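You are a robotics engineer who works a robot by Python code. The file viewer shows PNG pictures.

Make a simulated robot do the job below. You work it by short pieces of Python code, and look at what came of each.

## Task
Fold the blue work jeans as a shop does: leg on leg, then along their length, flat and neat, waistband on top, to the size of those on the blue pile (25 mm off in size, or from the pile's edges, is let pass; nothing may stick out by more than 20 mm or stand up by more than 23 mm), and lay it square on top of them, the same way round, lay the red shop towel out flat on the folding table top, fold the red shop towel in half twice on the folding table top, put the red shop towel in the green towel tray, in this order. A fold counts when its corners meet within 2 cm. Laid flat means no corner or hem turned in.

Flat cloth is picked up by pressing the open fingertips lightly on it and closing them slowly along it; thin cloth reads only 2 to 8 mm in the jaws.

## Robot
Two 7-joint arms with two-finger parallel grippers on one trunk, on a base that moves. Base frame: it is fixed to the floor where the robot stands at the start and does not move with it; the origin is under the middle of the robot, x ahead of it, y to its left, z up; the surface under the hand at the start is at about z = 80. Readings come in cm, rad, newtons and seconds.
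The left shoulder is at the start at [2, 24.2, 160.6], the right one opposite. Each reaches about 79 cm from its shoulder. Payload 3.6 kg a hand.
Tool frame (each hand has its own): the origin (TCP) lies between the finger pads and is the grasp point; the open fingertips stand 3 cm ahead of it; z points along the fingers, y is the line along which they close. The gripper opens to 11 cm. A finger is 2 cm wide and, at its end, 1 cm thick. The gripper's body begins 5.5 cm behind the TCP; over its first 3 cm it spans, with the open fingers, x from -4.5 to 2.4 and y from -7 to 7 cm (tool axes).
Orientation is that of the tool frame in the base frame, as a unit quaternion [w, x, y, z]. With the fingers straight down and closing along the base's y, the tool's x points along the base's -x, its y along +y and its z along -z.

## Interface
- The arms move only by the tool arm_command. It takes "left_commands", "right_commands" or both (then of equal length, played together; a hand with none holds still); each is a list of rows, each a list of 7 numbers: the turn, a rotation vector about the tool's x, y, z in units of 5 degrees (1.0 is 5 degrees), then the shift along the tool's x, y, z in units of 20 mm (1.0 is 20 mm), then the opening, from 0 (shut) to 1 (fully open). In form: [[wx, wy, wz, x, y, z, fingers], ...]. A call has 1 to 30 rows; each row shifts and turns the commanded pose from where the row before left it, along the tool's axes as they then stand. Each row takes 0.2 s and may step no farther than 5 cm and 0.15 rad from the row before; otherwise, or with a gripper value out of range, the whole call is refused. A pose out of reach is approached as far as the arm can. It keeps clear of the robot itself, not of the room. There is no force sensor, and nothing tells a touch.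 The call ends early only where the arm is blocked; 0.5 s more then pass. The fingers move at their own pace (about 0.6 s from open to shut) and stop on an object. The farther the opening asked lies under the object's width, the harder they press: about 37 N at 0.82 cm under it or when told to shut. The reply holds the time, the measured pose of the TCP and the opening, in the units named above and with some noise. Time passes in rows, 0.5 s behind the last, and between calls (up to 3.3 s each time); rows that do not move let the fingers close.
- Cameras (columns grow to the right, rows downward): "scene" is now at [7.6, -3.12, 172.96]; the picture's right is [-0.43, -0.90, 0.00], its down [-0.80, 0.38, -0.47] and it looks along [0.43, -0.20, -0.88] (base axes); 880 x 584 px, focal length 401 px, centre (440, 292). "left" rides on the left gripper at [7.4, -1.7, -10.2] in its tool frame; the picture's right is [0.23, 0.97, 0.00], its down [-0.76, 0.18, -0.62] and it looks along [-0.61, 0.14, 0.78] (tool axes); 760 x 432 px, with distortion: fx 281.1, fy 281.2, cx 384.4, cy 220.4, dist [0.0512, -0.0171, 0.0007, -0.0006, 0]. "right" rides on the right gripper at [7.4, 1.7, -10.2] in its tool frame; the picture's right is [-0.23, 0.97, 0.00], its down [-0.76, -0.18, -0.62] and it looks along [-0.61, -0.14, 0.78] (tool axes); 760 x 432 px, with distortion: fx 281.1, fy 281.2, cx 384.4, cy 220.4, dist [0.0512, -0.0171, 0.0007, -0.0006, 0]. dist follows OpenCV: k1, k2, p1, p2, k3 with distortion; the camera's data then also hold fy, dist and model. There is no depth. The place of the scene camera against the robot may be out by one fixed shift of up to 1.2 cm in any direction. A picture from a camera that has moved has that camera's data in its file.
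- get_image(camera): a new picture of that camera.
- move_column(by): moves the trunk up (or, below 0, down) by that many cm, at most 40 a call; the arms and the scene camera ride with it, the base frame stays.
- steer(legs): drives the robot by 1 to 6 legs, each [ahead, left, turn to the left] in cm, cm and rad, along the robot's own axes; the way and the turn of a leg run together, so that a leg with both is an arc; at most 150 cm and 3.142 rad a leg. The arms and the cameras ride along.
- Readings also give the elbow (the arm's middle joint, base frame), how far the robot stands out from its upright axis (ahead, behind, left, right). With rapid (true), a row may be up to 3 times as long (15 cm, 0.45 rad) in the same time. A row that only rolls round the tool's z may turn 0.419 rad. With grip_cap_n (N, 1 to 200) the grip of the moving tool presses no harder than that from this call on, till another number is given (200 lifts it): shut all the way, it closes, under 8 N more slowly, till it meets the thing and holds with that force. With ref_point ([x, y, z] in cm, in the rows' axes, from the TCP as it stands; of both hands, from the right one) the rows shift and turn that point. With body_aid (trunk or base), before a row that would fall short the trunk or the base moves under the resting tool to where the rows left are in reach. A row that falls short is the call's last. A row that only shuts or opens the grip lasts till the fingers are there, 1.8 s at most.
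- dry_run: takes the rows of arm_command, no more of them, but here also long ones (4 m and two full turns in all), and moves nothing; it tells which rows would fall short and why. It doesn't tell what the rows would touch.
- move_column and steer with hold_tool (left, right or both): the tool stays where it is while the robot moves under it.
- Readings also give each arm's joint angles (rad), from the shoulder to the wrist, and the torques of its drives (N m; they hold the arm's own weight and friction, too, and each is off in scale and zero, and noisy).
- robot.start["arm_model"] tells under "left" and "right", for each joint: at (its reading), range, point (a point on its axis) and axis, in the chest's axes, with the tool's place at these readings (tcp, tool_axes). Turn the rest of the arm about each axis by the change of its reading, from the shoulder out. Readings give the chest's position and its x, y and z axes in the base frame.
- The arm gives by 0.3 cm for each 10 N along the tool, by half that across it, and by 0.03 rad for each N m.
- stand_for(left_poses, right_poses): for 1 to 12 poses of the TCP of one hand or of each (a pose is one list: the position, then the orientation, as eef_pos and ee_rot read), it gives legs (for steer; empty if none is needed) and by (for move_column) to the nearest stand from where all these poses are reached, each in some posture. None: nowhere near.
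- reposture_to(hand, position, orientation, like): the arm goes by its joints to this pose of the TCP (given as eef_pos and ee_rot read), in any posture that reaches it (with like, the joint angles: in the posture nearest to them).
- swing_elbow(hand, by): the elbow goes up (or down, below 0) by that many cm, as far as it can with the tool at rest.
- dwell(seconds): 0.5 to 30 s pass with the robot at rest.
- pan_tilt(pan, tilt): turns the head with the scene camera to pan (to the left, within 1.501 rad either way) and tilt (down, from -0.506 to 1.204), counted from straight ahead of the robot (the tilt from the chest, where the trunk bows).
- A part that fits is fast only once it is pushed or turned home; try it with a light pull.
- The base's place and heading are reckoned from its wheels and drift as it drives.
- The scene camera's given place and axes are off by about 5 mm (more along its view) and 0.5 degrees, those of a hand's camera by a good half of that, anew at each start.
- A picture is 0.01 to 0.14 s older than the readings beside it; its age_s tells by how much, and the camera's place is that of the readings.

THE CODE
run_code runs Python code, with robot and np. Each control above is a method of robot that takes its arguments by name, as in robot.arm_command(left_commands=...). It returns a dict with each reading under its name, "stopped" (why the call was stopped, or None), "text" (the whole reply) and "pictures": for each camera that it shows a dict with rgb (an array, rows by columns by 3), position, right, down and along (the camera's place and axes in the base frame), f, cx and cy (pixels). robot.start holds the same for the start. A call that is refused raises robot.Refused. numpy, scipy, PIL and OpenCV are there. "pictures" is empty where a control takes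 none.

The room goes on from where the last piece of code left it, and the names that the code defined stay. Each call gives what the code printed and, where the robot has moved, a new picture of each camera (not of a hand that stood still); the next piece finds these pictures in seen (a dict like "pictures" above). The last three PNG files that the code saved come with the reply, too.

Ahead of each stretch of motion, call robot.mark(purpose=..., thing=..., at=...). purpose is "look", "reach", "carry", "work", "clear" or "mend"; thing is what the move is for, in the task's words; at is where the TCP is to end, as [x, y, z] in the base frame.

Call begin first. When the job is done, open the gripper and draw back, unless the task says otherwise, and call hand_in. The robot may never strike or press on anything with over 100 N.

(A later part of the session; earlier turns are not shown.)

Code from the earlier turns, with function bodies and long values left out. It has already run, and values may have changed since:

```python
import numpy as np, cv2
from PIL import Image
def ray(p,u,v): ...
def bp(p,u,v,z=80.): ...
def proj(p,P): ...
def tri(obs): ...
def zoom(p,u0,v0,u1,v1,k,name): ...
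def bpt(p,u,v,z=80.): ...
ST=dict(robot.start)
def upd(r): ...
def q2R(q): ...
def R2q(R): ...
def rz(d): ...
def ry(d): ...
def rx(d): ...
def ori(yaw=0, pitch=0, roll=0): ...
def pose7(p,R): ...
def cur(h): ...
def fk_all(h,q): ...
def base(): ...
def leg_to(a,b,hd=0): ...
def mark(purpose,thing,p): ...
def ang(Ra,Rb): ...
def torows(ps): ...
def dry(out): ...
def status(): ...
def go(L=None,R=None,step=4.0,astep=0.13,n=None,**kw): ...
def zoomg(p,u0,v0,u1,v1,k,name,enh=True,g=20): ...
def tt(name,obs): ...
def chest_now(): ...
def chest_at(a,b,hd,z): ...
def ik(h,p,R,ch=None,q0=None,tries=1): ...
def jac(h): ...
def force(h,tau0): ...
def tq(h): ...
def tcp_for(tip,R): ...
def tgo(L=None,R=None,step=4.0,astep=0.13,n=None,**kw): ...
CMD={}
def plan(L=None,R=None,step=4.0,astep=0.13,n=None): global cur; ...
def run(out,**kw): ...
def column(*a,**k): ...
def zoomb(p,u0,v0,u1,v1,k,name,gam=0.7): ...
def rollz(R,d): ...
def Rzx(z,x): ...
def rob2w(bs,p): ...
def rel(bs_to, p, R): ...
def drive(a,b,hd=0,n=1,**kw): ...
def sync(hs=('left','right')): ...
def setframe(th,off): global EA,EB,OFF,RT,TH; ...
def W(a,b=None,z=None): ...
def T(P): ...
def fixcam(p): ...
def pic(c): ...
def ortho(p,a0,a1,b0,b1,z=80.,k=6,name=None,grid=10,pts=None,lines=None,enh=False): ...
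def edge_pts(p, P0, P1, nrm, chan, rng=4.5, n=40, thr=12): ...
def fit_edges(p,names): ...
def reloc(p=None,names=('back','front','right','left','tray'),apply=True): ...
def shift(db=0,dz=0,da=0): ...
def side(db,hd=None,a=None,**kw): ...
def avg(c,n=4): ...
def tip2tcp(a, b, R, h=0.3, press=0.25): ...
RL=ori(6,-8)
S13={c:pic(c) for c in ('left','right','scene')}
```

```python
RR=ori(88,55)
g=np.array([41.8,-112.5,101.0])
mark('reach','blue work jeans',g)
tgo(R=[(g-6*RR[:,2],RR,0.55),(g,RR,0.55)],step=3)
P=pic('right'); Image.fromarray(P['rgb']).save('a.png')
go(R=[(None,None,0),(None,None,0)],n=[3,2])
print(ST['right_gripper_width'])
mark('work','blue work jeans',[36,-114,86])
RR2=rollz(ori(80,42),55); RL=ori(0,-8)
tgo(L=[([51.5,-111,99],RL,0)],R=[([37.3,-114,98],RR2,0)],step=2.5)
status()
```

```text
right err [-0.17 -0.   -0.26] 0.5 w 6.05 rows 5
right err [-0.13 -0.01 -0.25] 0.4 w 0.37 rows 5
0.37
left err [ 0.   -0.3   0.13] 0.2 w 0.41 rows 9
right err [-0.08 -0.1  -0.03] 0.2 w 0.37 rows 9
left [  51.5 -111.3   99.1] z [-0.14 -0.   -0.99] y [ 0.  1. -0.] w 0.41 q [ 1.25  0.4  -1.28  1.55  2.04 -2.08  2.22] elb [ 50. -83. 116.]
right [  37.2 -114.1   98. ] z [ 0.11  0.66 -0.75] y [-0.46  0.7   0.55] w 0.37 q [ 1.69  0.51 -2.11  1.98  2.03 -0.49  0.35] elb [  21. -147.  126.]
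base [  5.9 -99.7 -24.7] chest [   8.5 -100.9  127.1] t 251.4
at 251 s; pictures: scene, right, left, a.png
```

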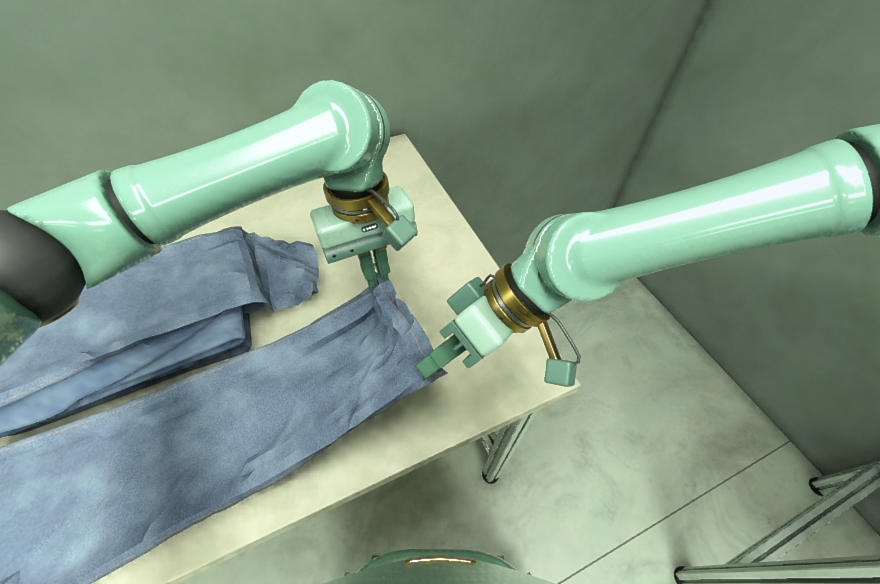

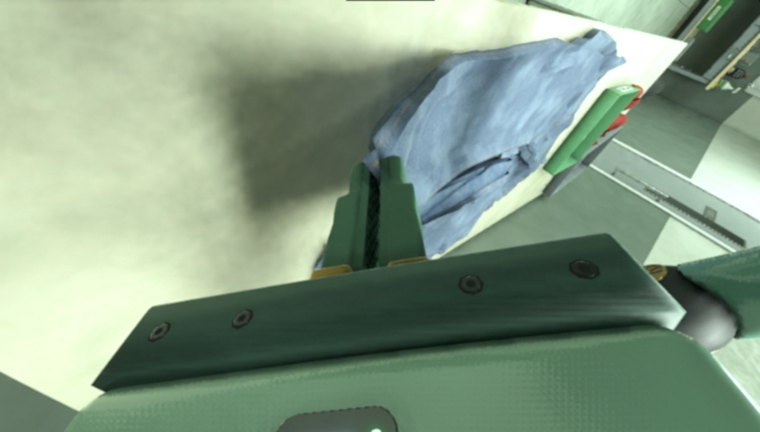

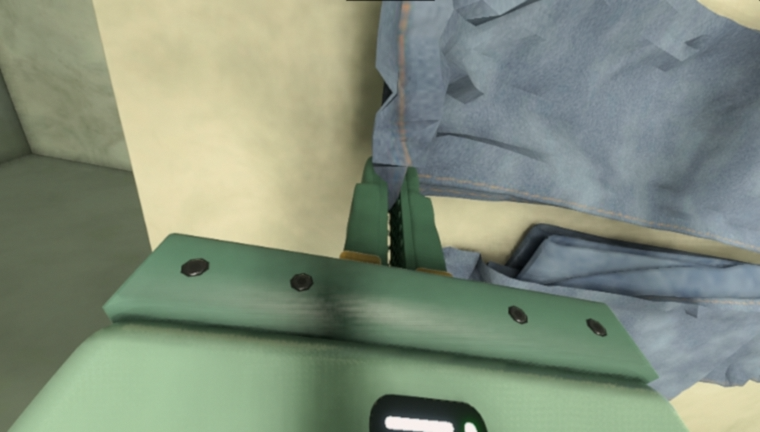

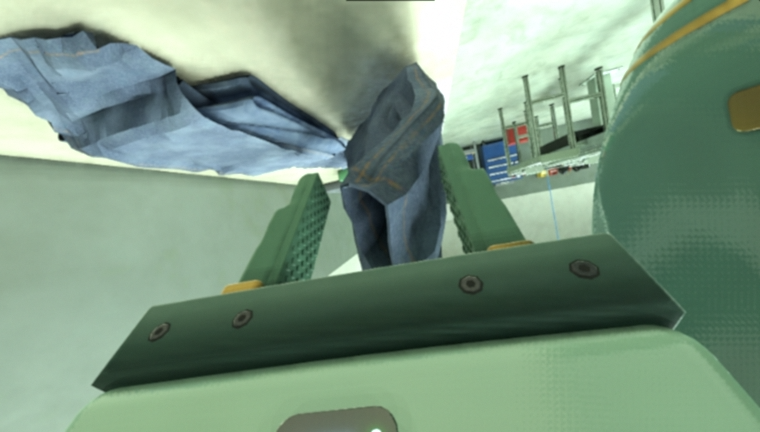

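```python
t0={h:tq(h) for h in ('left','right')}
tgo(L=[([52.0,-111.5,99],RL,0)],R=[([36.3,-114,98],RR2,0)],step=0.6)
for h in t0: print(h,cur(h)[0].round(2),force(h,t0[h]))
p=pic('scene'); zoomb(p,300,260,470,430,7,'a.png',gam=.85)
```

```text
left err [-0.43 -0.34 -0.09] 0.7 w 0.41 rows 2
right err [ 0.23 -0.02 -0.17] 0.5 w 0.37 rows 2
left [  51.57 -111.84   98.91] [-8.8  0.9 -0.8]
right [  36.53 -114.02   97.83] [11.2  2.2 -2.9]
at 253 s; pictures: scene, right, left, a.png
```

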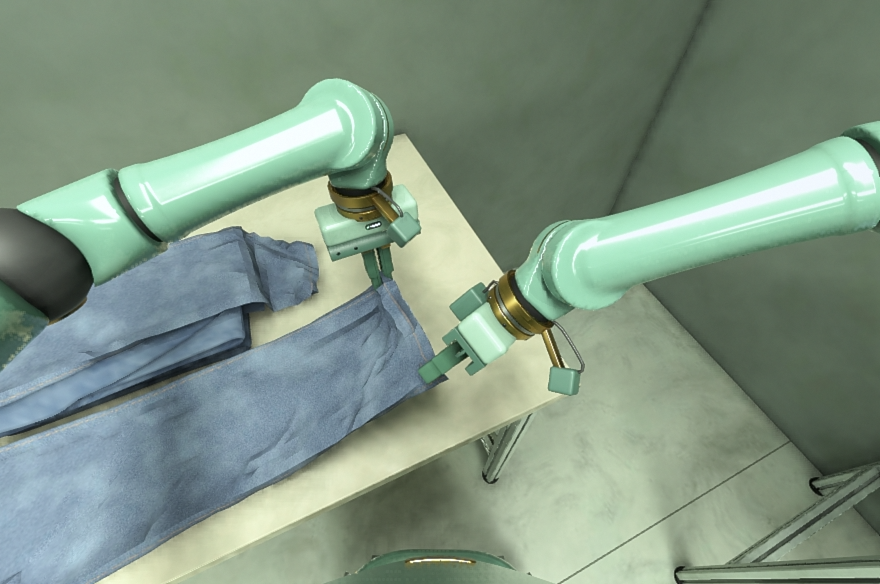

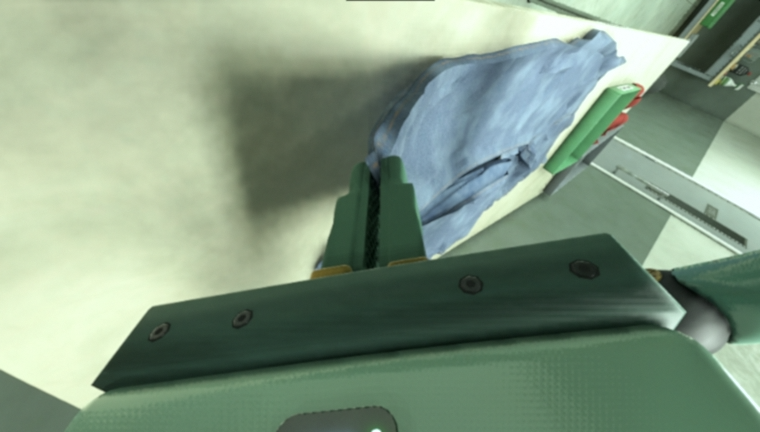

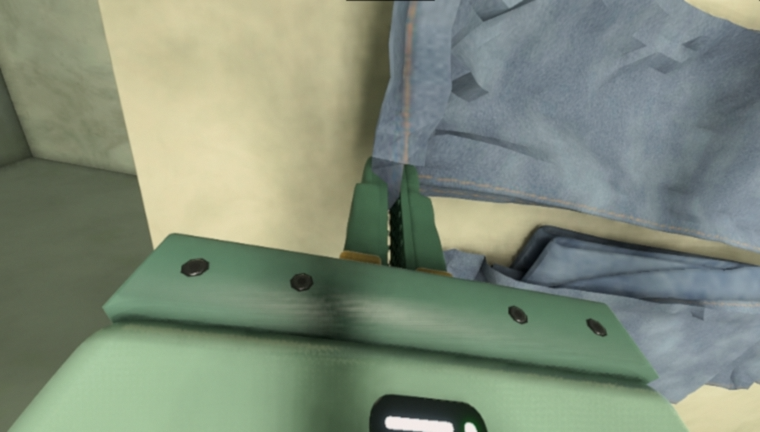

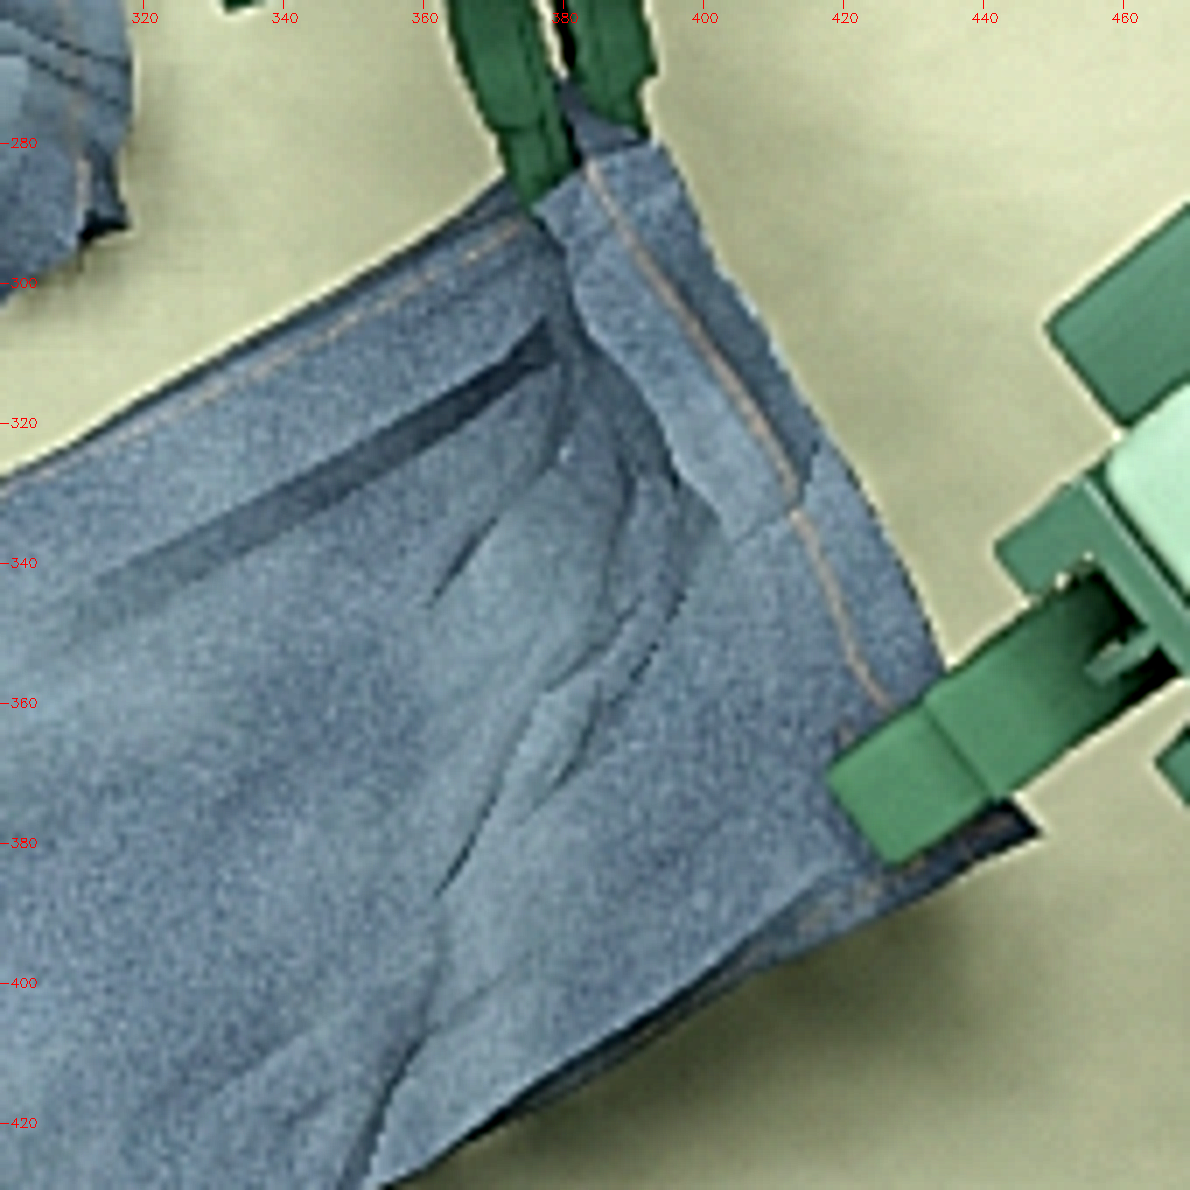

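```python
tgo(L=[([52,-113.8,90],RL,0),([52.2,-114.6,83.8],RL,0)],R=[([37,-116.2,90],RR2,0),([37.1,-117,84.4],RR2,0)],step=2.5)
mark('clear','blue work jeans',[62,-112,98])
pl=CMD['left'][0]; pr=CMD['right'][0]
tgo(L=[(None,None,0.22),(pl+[0.5,-2,1.5],None,0.25),(pl+[2,-3,9],None,0.35),([60,-100,101],ori(-40,15),0.5)],
    R=[(None,None,0.2),(pr+[-1,-3.5,0.8],None,0.25),(pr+[-1,-6,8],None,0.35),([50,-122,101],ori(45,20),0.5)],n=[3,3,0,0],step=4)
S14={c:avg(c,4) for c in ('left','right','scene')}
ortho(S14['scene'],28,92,-122,-55,z=80.8,k=18,name='a.png',enh=True,grid=5);
```

```text
left err [-0.17 -0.32 -0.16] 0.4 w 0.41 rows 7
right err [ 0.05 -0.1  -0.04] 0.3 w 0.37 rows 7
left err [-0.17 -0.28 -0.09] 0.2 w 5.45 rows 15
right err [-0.02  0.07 -0.03] 0.7 w 5.47 rows 15
at 259 s; pictures: scene, right, left, a.png
```

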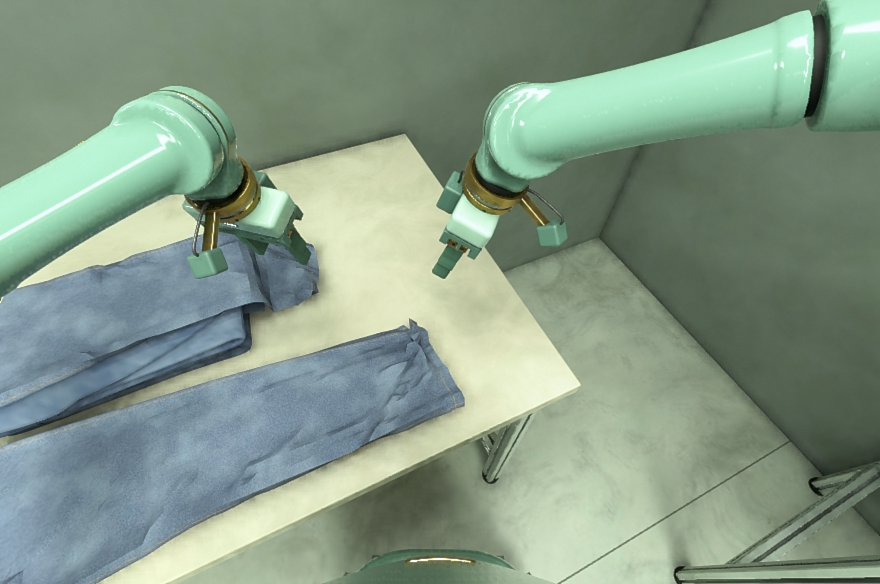

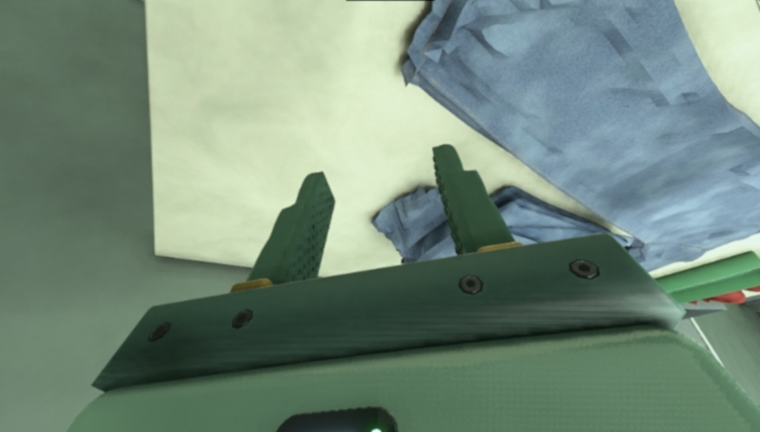

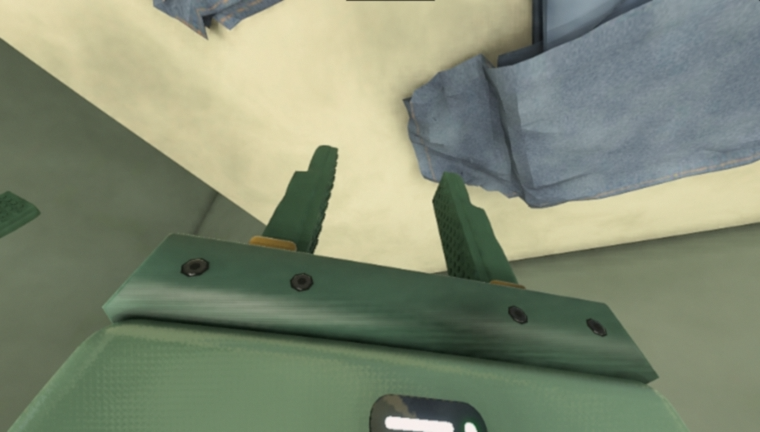

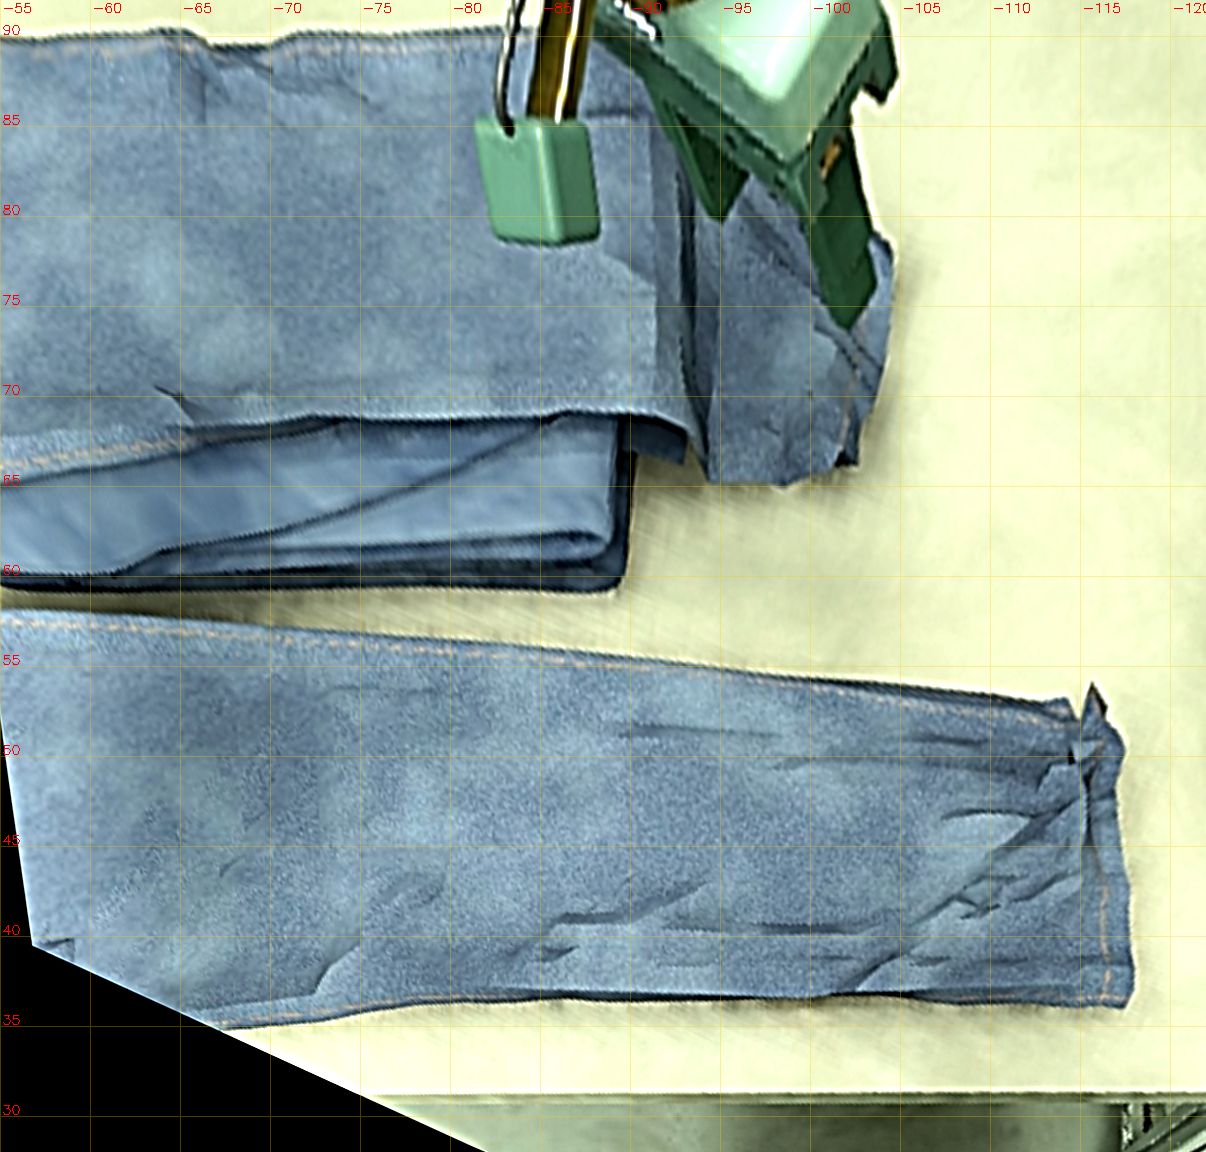

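```python
mark('reach','blue work jeans',[75,-12,90])
drive(10,-58,0,n=2)
p=reloc(names=('back','front','right'))
tgo(L=[([58,-12,106],ori(0,20),0.5)],R=[([58,-104,106],ori(0,20),0.5)],step=4.5)
S15={c:avg(c,4) for c in ('left','right','scene')}
ortho(S15['scene'],26,95,-125,0,z=80.8,k=12,name='a.png',enh=True,grid=5);
```

```text
base [  9.7 -58.   -0. ] None
fit [-0.36  1.03 -0.33]  back:23/26 med 0.02 front:21/21 med 0.04 right:20/20 med 0.00
base now [ 10.7 -58.3  -0.4]
left err [-0.22 -0.22  0.  ] 0.2 w 5.45 rows 10
right err [-0.03 -0.18  0.21] 0.4 w 5.47 rows 10
at 266 s; pictures: scene, right, left, a.png
```

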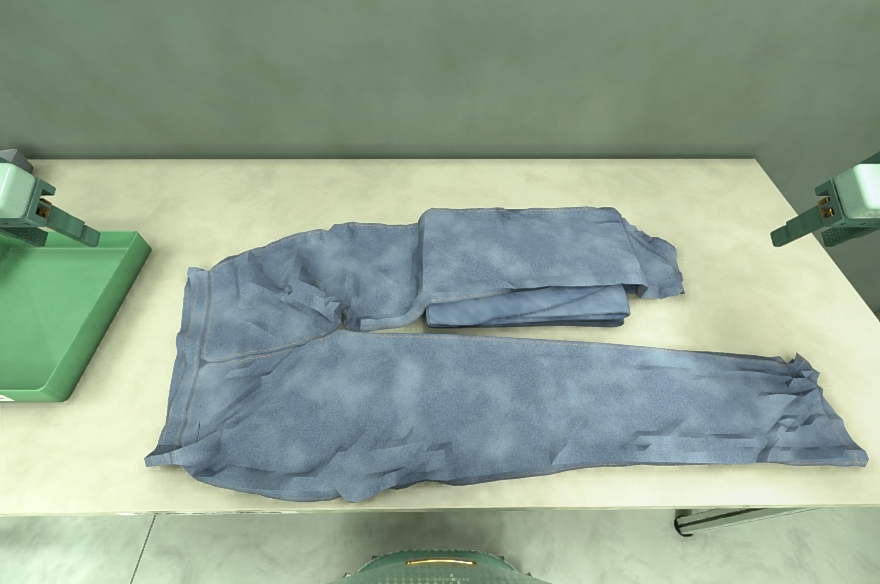

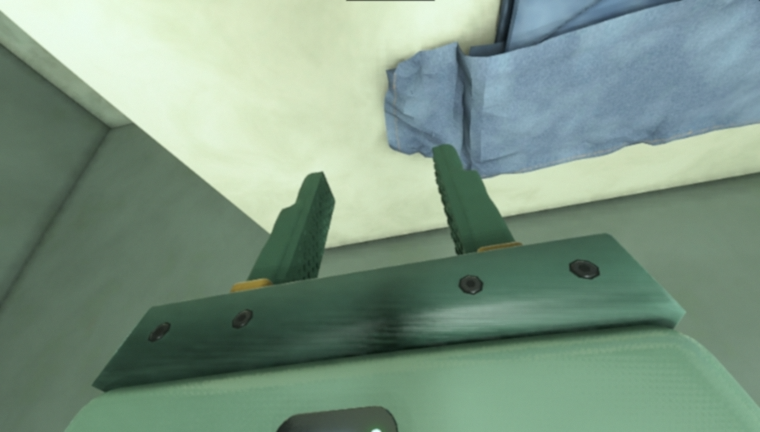

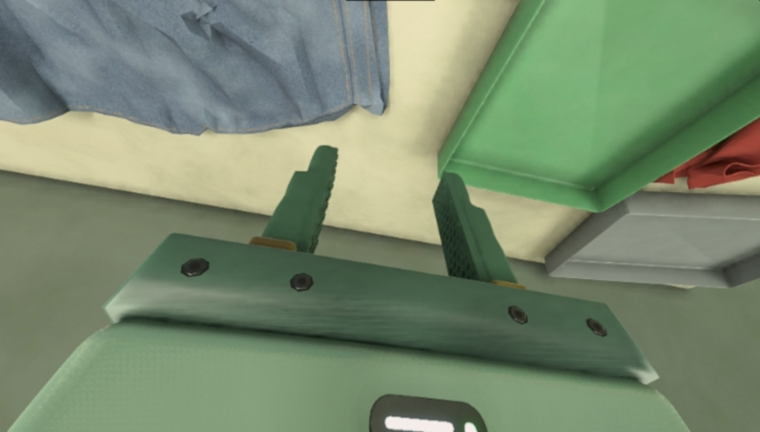

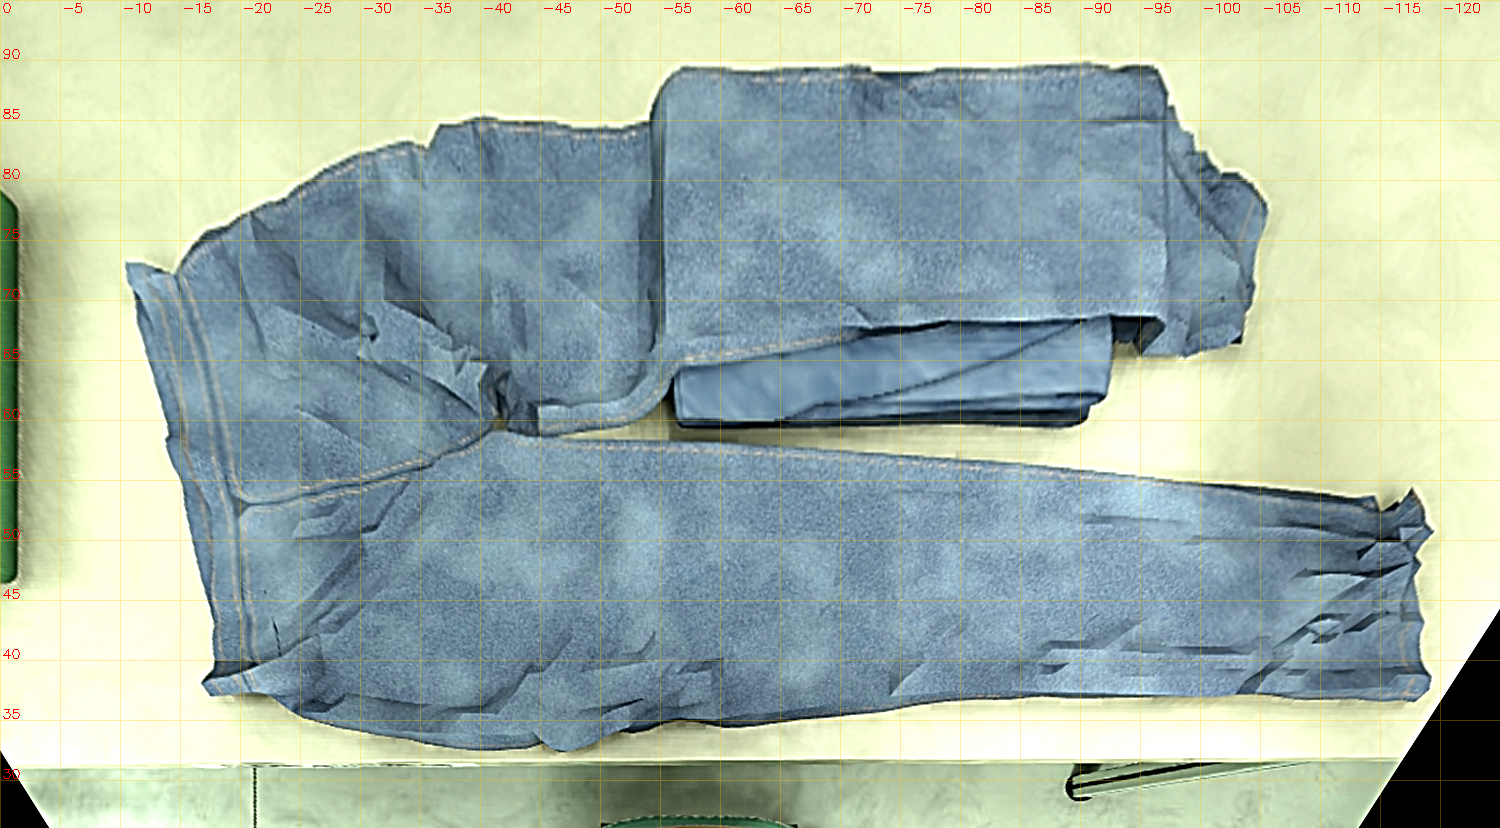

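```python
tt('far corner',[(S15['scene'],189,268),(S15['left'],382,114)])
print(bpt(S15['left'],382,114,81),bpt(S15['left'],357,104,81),bpt(S15['left'],389,0,80.8))
mark('reach','blue work jeans',[71.5,-12.5,83])
drive(10.5,-40,-10)
column(-6)
RL=ori(-76,0)
tgo(L=[([71.3,-12.6,91],RL,0.45)],R=[([46,-62,104],ori(50,15),0.5)],step=4.5)
p=reloc(names=('back','front'))
status()
```

```text
far corner [ 71.9 -11.4  81.5] [(-0.0, 1.1), (-0.4, 1.6)]
[ 72.1 -11.3  81. ] [ 71.5 -14.8  81. ] [ 59.7 -13.3  80.8]
base [ 10.6 -40.4 -10.3] None
column None [ 15.  -41.1 121.1]
left err [-0.13 -0.02 -0.14] 0.4 w 4.99 rows 10
right err [0.11 0.26 0.21] 0.1 w 5.47 rows 10
fit [ 0.55 -0.14  0.  ]  back:29/29 med -0.01 front:10/10 med -0.02
base now [ 10.4 -40.4  -9.7]
left [ 70.8 -12.   90.9] z [-0. -0. -1.] y [ 0.97  0.25 -0.  ] w 4.99 q [ 1.08  0.78 -0.85  1.28  1.78 -2.06 -0.14] elb [ 44.  -1. 109.]
right [ 46.2 -61.4 104.2] z [ 0.16  0.2  -0.97] y [-0.77  0.63  0.  ] w 5.47 q [ 1.52  0.88 -1.3   2.28  2.05 -1.81  0.89] elb [ 30. -91. 117.]
base [ 10.4 -40.4  -9.7] chest [ 14.8 -41.1 121.1] t 272.0
at 272 s; pictures: scene, right, left
```

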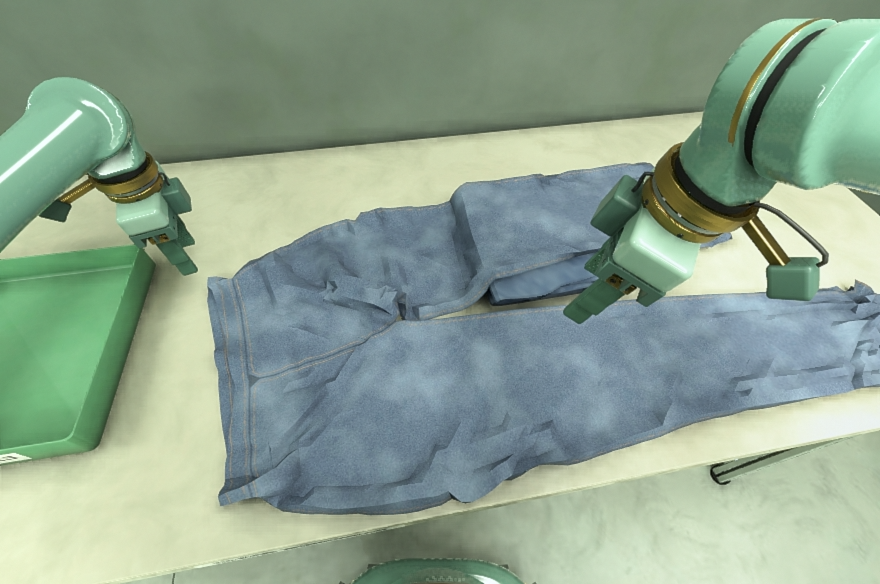

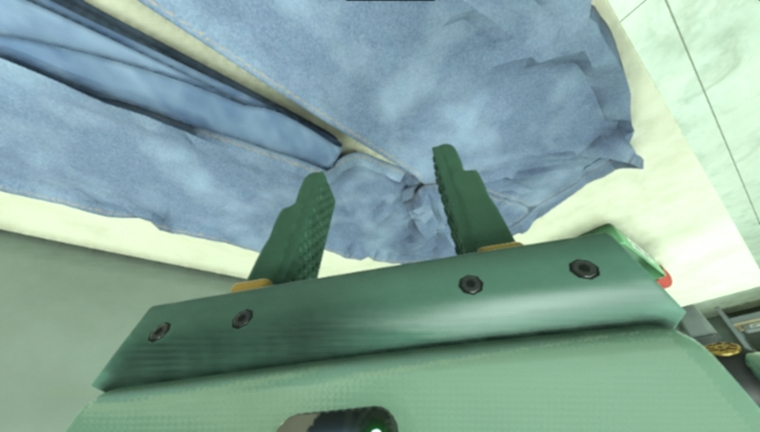

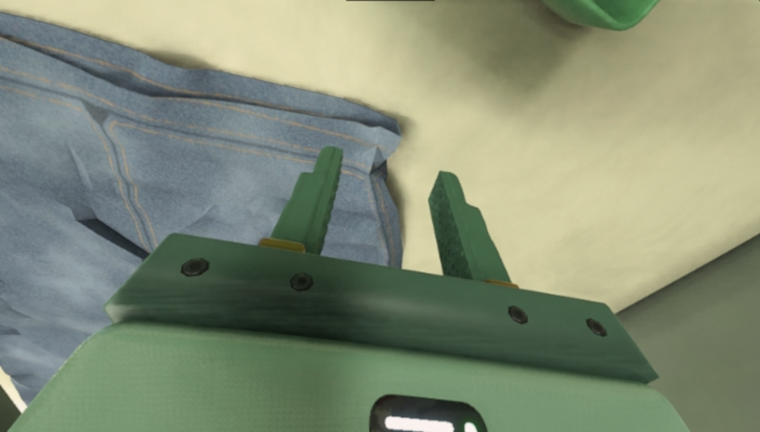

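```python
q=avg('left',3)
c1=bpt(q,401,133,81.2); c2=bpt(q,385,163,81); print(c1,c2)
tt('near tip',[(p,220,504),(S15['scene'],145,464)]); print(bpt(p,228,500,81),bpt(p,252,497,81),bpt(p,218,372,80.5))
ortho(p,28,80,-45,-5,z=80.8,k=20,name='a.png',enh=True,grid=5)
def press(h,P,R,o,fmin=6,step=1.7,extra=0.25,tries=3):
    t0=tq(h); P=np.array(P,float)
    for i in range(tries):
        go(**{h[0].upper():[(P,R,o)]},step=step); f=force(h,t0); e=cur(h)[0][2]-P[2]
        print(h,'press',cur(h)[0].round(2),f,round(e,2))
        if f[2]>fmin or e>0.3: break
        P=P-[0,0,extra]
    return CMD[h][0].copy()
```

```text
[ 71.9 -11.5  81.2] [ 72.  -14.2  81. ]
near tip [ 35.8 -20.5  85.8] [(-0.0, 0.0), (0.0, 0.0)]
[ 37.1 -19.2  81. ] [ 37. -22.  81.] [ 54.7 -15.2  80.5]
at 272 s; pictures: a.png
```

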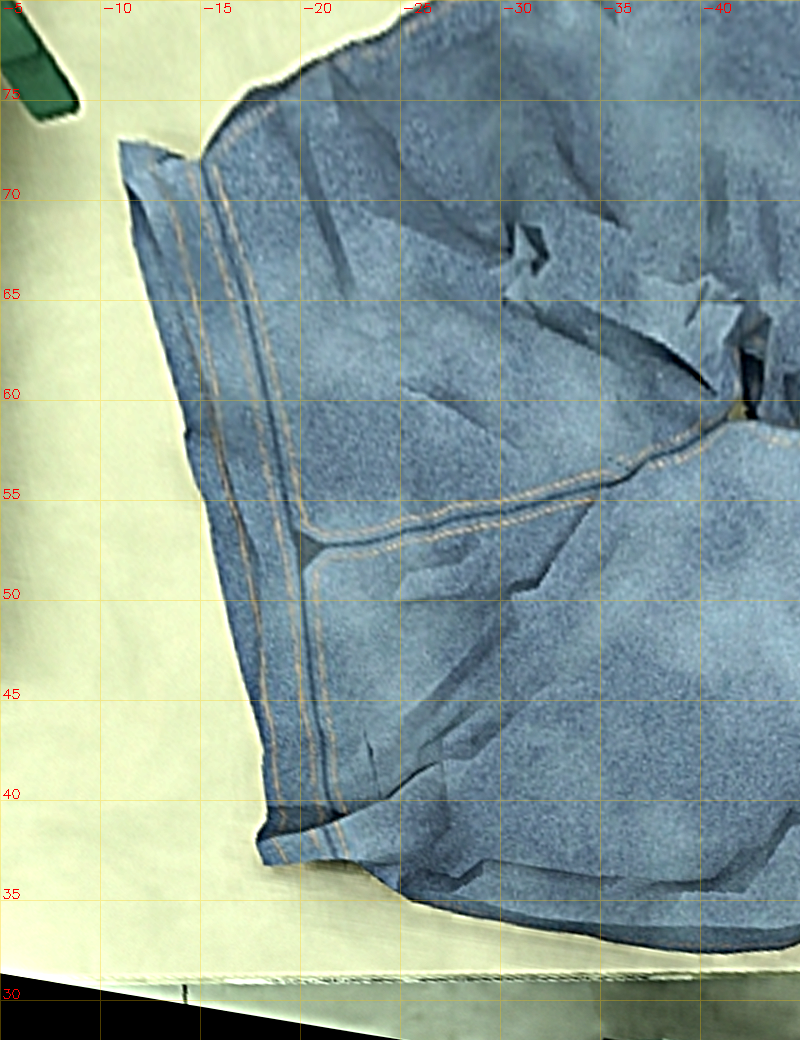

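```python
RL=ori(-80,0)
P=press('left',[71.3,-13.0,83.05],RL,0.43,step=2.5)
mark('work','blue work jeans',[39.5,-19.8,85.5])
go(L=[(P+[-1.4,-0.25,0],None,0),(None,None,0)],n=[6,2])
RLt=rollx=ry(-20)@ori(-80,0)
tgo(L=[([66,-13.5,93],RL,0),([55,-15.5,99],RL,0),([44,-18,95],ry(-12)@RL,0),([38.5,-19.5,88],RLt,0)],step=2.8)
status()
```

```text
left err [-0.12  0.17  0.26] 0.2 w 4.75 rows 4
left press [ 71.18 -12.83  83.31] [-2.4  2.7 11.9] 0.26
left err [0.11 0.09 0.36] 0.4 w 0.43 rows 8
left hand would fall short: row 13, 14, 15, 16, 17, 18 (row 13: joint 4 at its end (1 is at the shoulder); short by 0.9 cm and 0.017 rad; the last pose is in reach with the trunk moved by 10.0 cm; with body_aid the robot looks for a place from which the rows are in reach)
left [ 70.  -13.2  83.4] z [ 0.01 -0.   -1.  ] y [0.99 0.17 0.  ] w 0.43 q [ 0.95  0.71 -0.85  1.21  1.59 -1.84 -0.35] elb [ 43.  -2. 105.]
right [ 46.2 -61.6 104.2] z [ 0.16  0.2  -0.97] y [-0.77  0.63  0.  ] w 5.47 q [ 1.52  0.89 -1.3   2.28  2.05 -1.81  0.89] elb [ 30. -91. 117.]
base [ 10.4 -40.4  -9.7] chest [ 14.8 -41.1 120.9] t 274.9
Traceback (most recent call last):
  File "code84", line 7, in <module>
    tgo(L=[([66,-13.5,93],RL,0),([55,-15.5,99],RL,0),([44,-18,95],ry(-12)@RL,0),([38.5,-19.5,88],RLt,0)],step=2.8)
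    ~~~^^^^^^^^^^^^^^^^^^^^^^^^^^^^^^^^^^^^^^^^^^^^^^^^^^^^^^^^^^^^^^^^^^^^^^^^^^^^^^^^^^^^^^^^^^^^^^^^^^^^^^^^^^^
  File "code28", line 10, in tgo
    print(r['text']); status(); raise RuntimeError('dry run: out of reach; nothing moved')
                                ^^^^^^^^^^^^^^^^^^^^^^^^^^^^^^^^^^^^^^^^^^^^^^^^^^^^^^^^^^
RuntimeError: dry run: out of reach; nothing moved
at 275 s; pictures: scene, left
```

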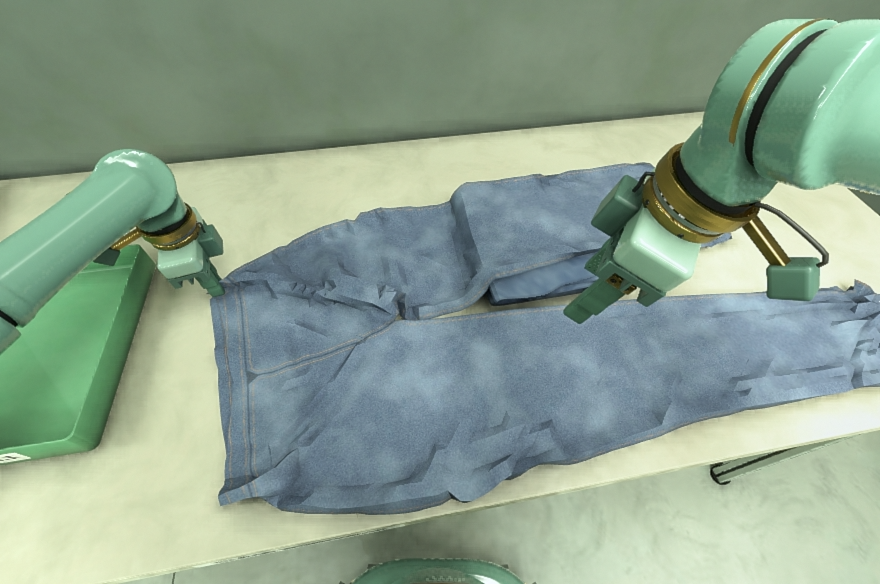

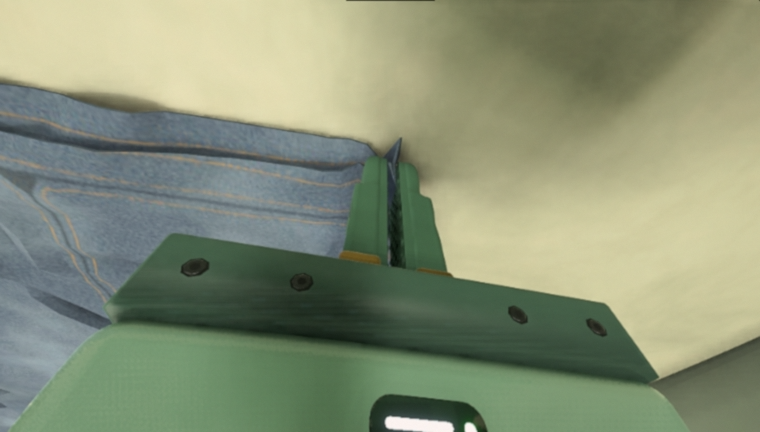

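```python
tgo(L=[([66,-13.5,93],RL,0),([55,-15.5,99],RL,0),([45,-18,95],RL,0),([39.5,-19.5,88],RL,0)],step=2.8)
status()
```

```text
left hand would fall short: row 15, 16, 17 (row 15: joint 4 at its end (1 is at the shoulder); short by 0.8 cm and 0.0 rad; the last pose is in reach with the trunk moved by 5.0 cm; with body_aid the robot looks for a place from which the rows are in reach)
left [ 70.  -13.2  83.4] z [ 0.01 -0.   -1.  ] y [0.99 0.17 0.  ] w 0.43 q [ 0.95  0.71 -0.85  1.21  1.59 -1.84 -0.35] elb [ 43.  -2. 105.]
right [ 46.2 -61.6 104.2] z [ 0.16  0.2  -0.97] y [-0.77  0.63  0.  ] w 5.47 q [ 1.52  0.89 -1.3   2.28  2.05 -1.81  0.89] elb [ 30. -91. 117.]
base [ 10.4 -40.4  -9.7] chest [ 14.8 -41.1 120.9] t 274.9
Traceback (most recent call last):
  File "code85", line 2, in <module>
    tgo(L=[([66,-13.5,93],RL,0),([55,-15.5,99],RL,0),([45,-18,95],RL,0),([39.5,-19.5,88],RL,0)],step=2.8)
    ~~~^^^^^^^^^^^^^^^^^^^^^^^^^^^^^^^^^^^^^^^^^^^^^^^^^^^^^^^^^^^^^^^^^^^^^^^^^^^^^^^^^^^^^^^^^^^^^^^^^^
  File "code28", line 10, in tgo
    print(r['text']); status(); raise RuntimeError('dry run: out of reach; nothing moved')
                                ^^^^^^^^^^^^^^^^^^^^^^^^^^^^^^^^^^^^^^^^^^^^^^^^^^^^^^^^^^
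RuntimeError: dry run: out of reach; nothing moved
at 275 s; pictures: scene
```

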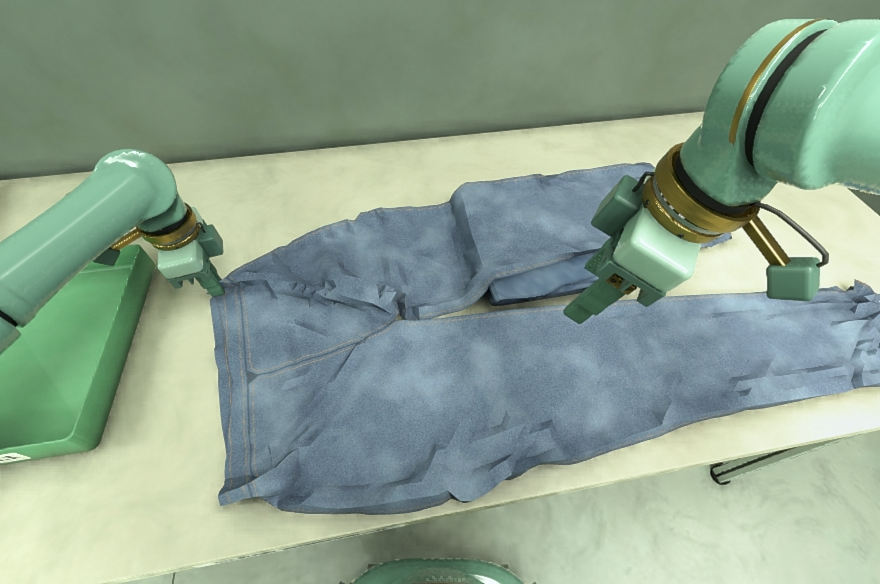

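```python
tgo(L=[([66,-13.5,93],RL,0),([54,-16,99],RL,0)],step=2.8)
column(10,hold_tool='left')
tgo(L=[([45,-18,95],ry(-8)@RL,0),([38.8,-19.5,88],ry(-16)@RL,0)],step=2.8)
status()
```

```text
left err [ 0.01  0.14 -0.28] 0.2 w 0.42 rows 9
column None [ 12.5 -40.6 130.8]
left err [-0.15  0.15 -0.14] 0.3 w 0.41 rows 8
left [ 38.7 -19.3  87.9] z [ 0.27 -0.   -0.96] y [0.95 0.18 0.27] w 0.41 q [ 0.24  1.07 -1.15  2.34  0.75 -1.6   0.53] elb [ 27.   8. 114.]
right [ 46.  -61.6 113.9] z [ 0.17  0.2  -0.96] y [-0.77  0.63 -0.01] w 5.47 q [ 1.56  0.88 -1.44  2.2   2.02 -1.69  0.78] elb [ 28. -90. 130.]
base [ 10.4 -40.4  -9.7] chest [ 12.5 -40.6 130.8] t 281.9
at 282 s; pictures: scene, right, left
```

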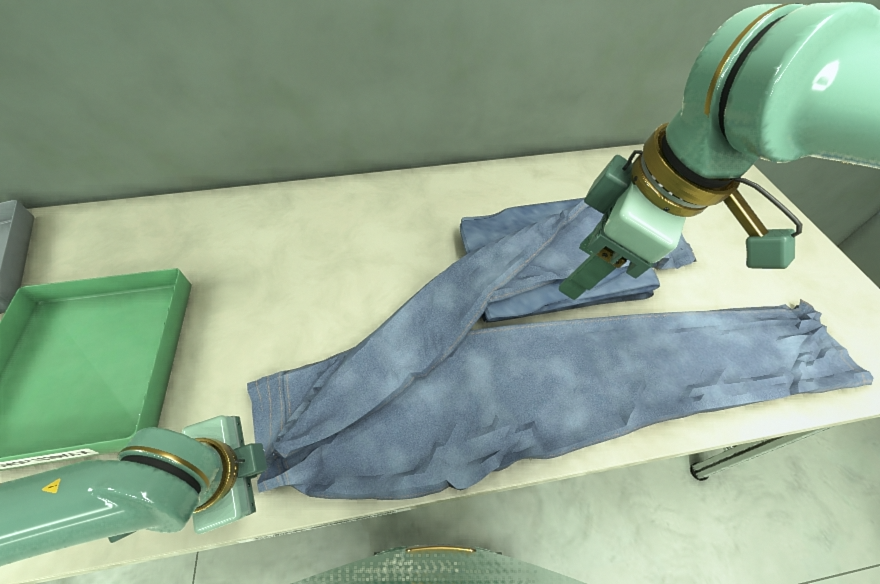

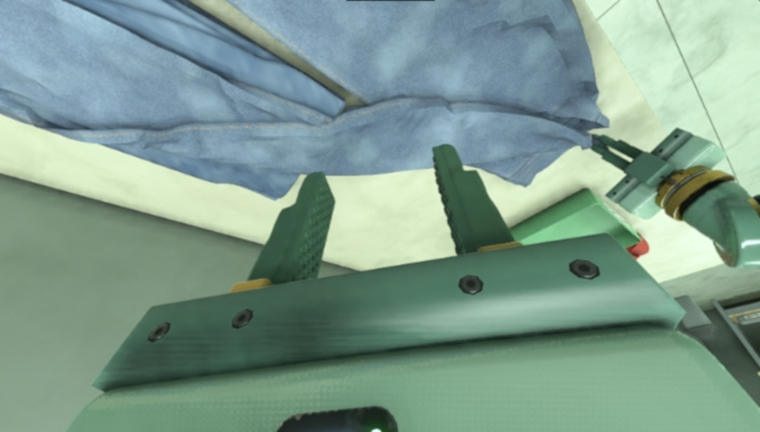

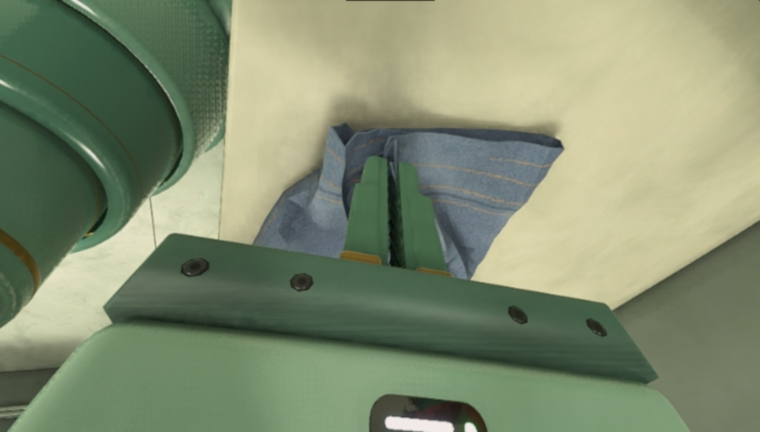

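```python
S16={c:avg(c,5) for c in ('right','scene')}
ortho(S16['scene'],28,92,-95,-8,z=82,k=17,name='a.png',enh=True,grid=5)
ortho(S16['right'],28,92,-95,-8,z=82,k=17,name='b.png',enh=True,grid=5);
```

```text
at 282 s; pictures: a.png, b.png
```

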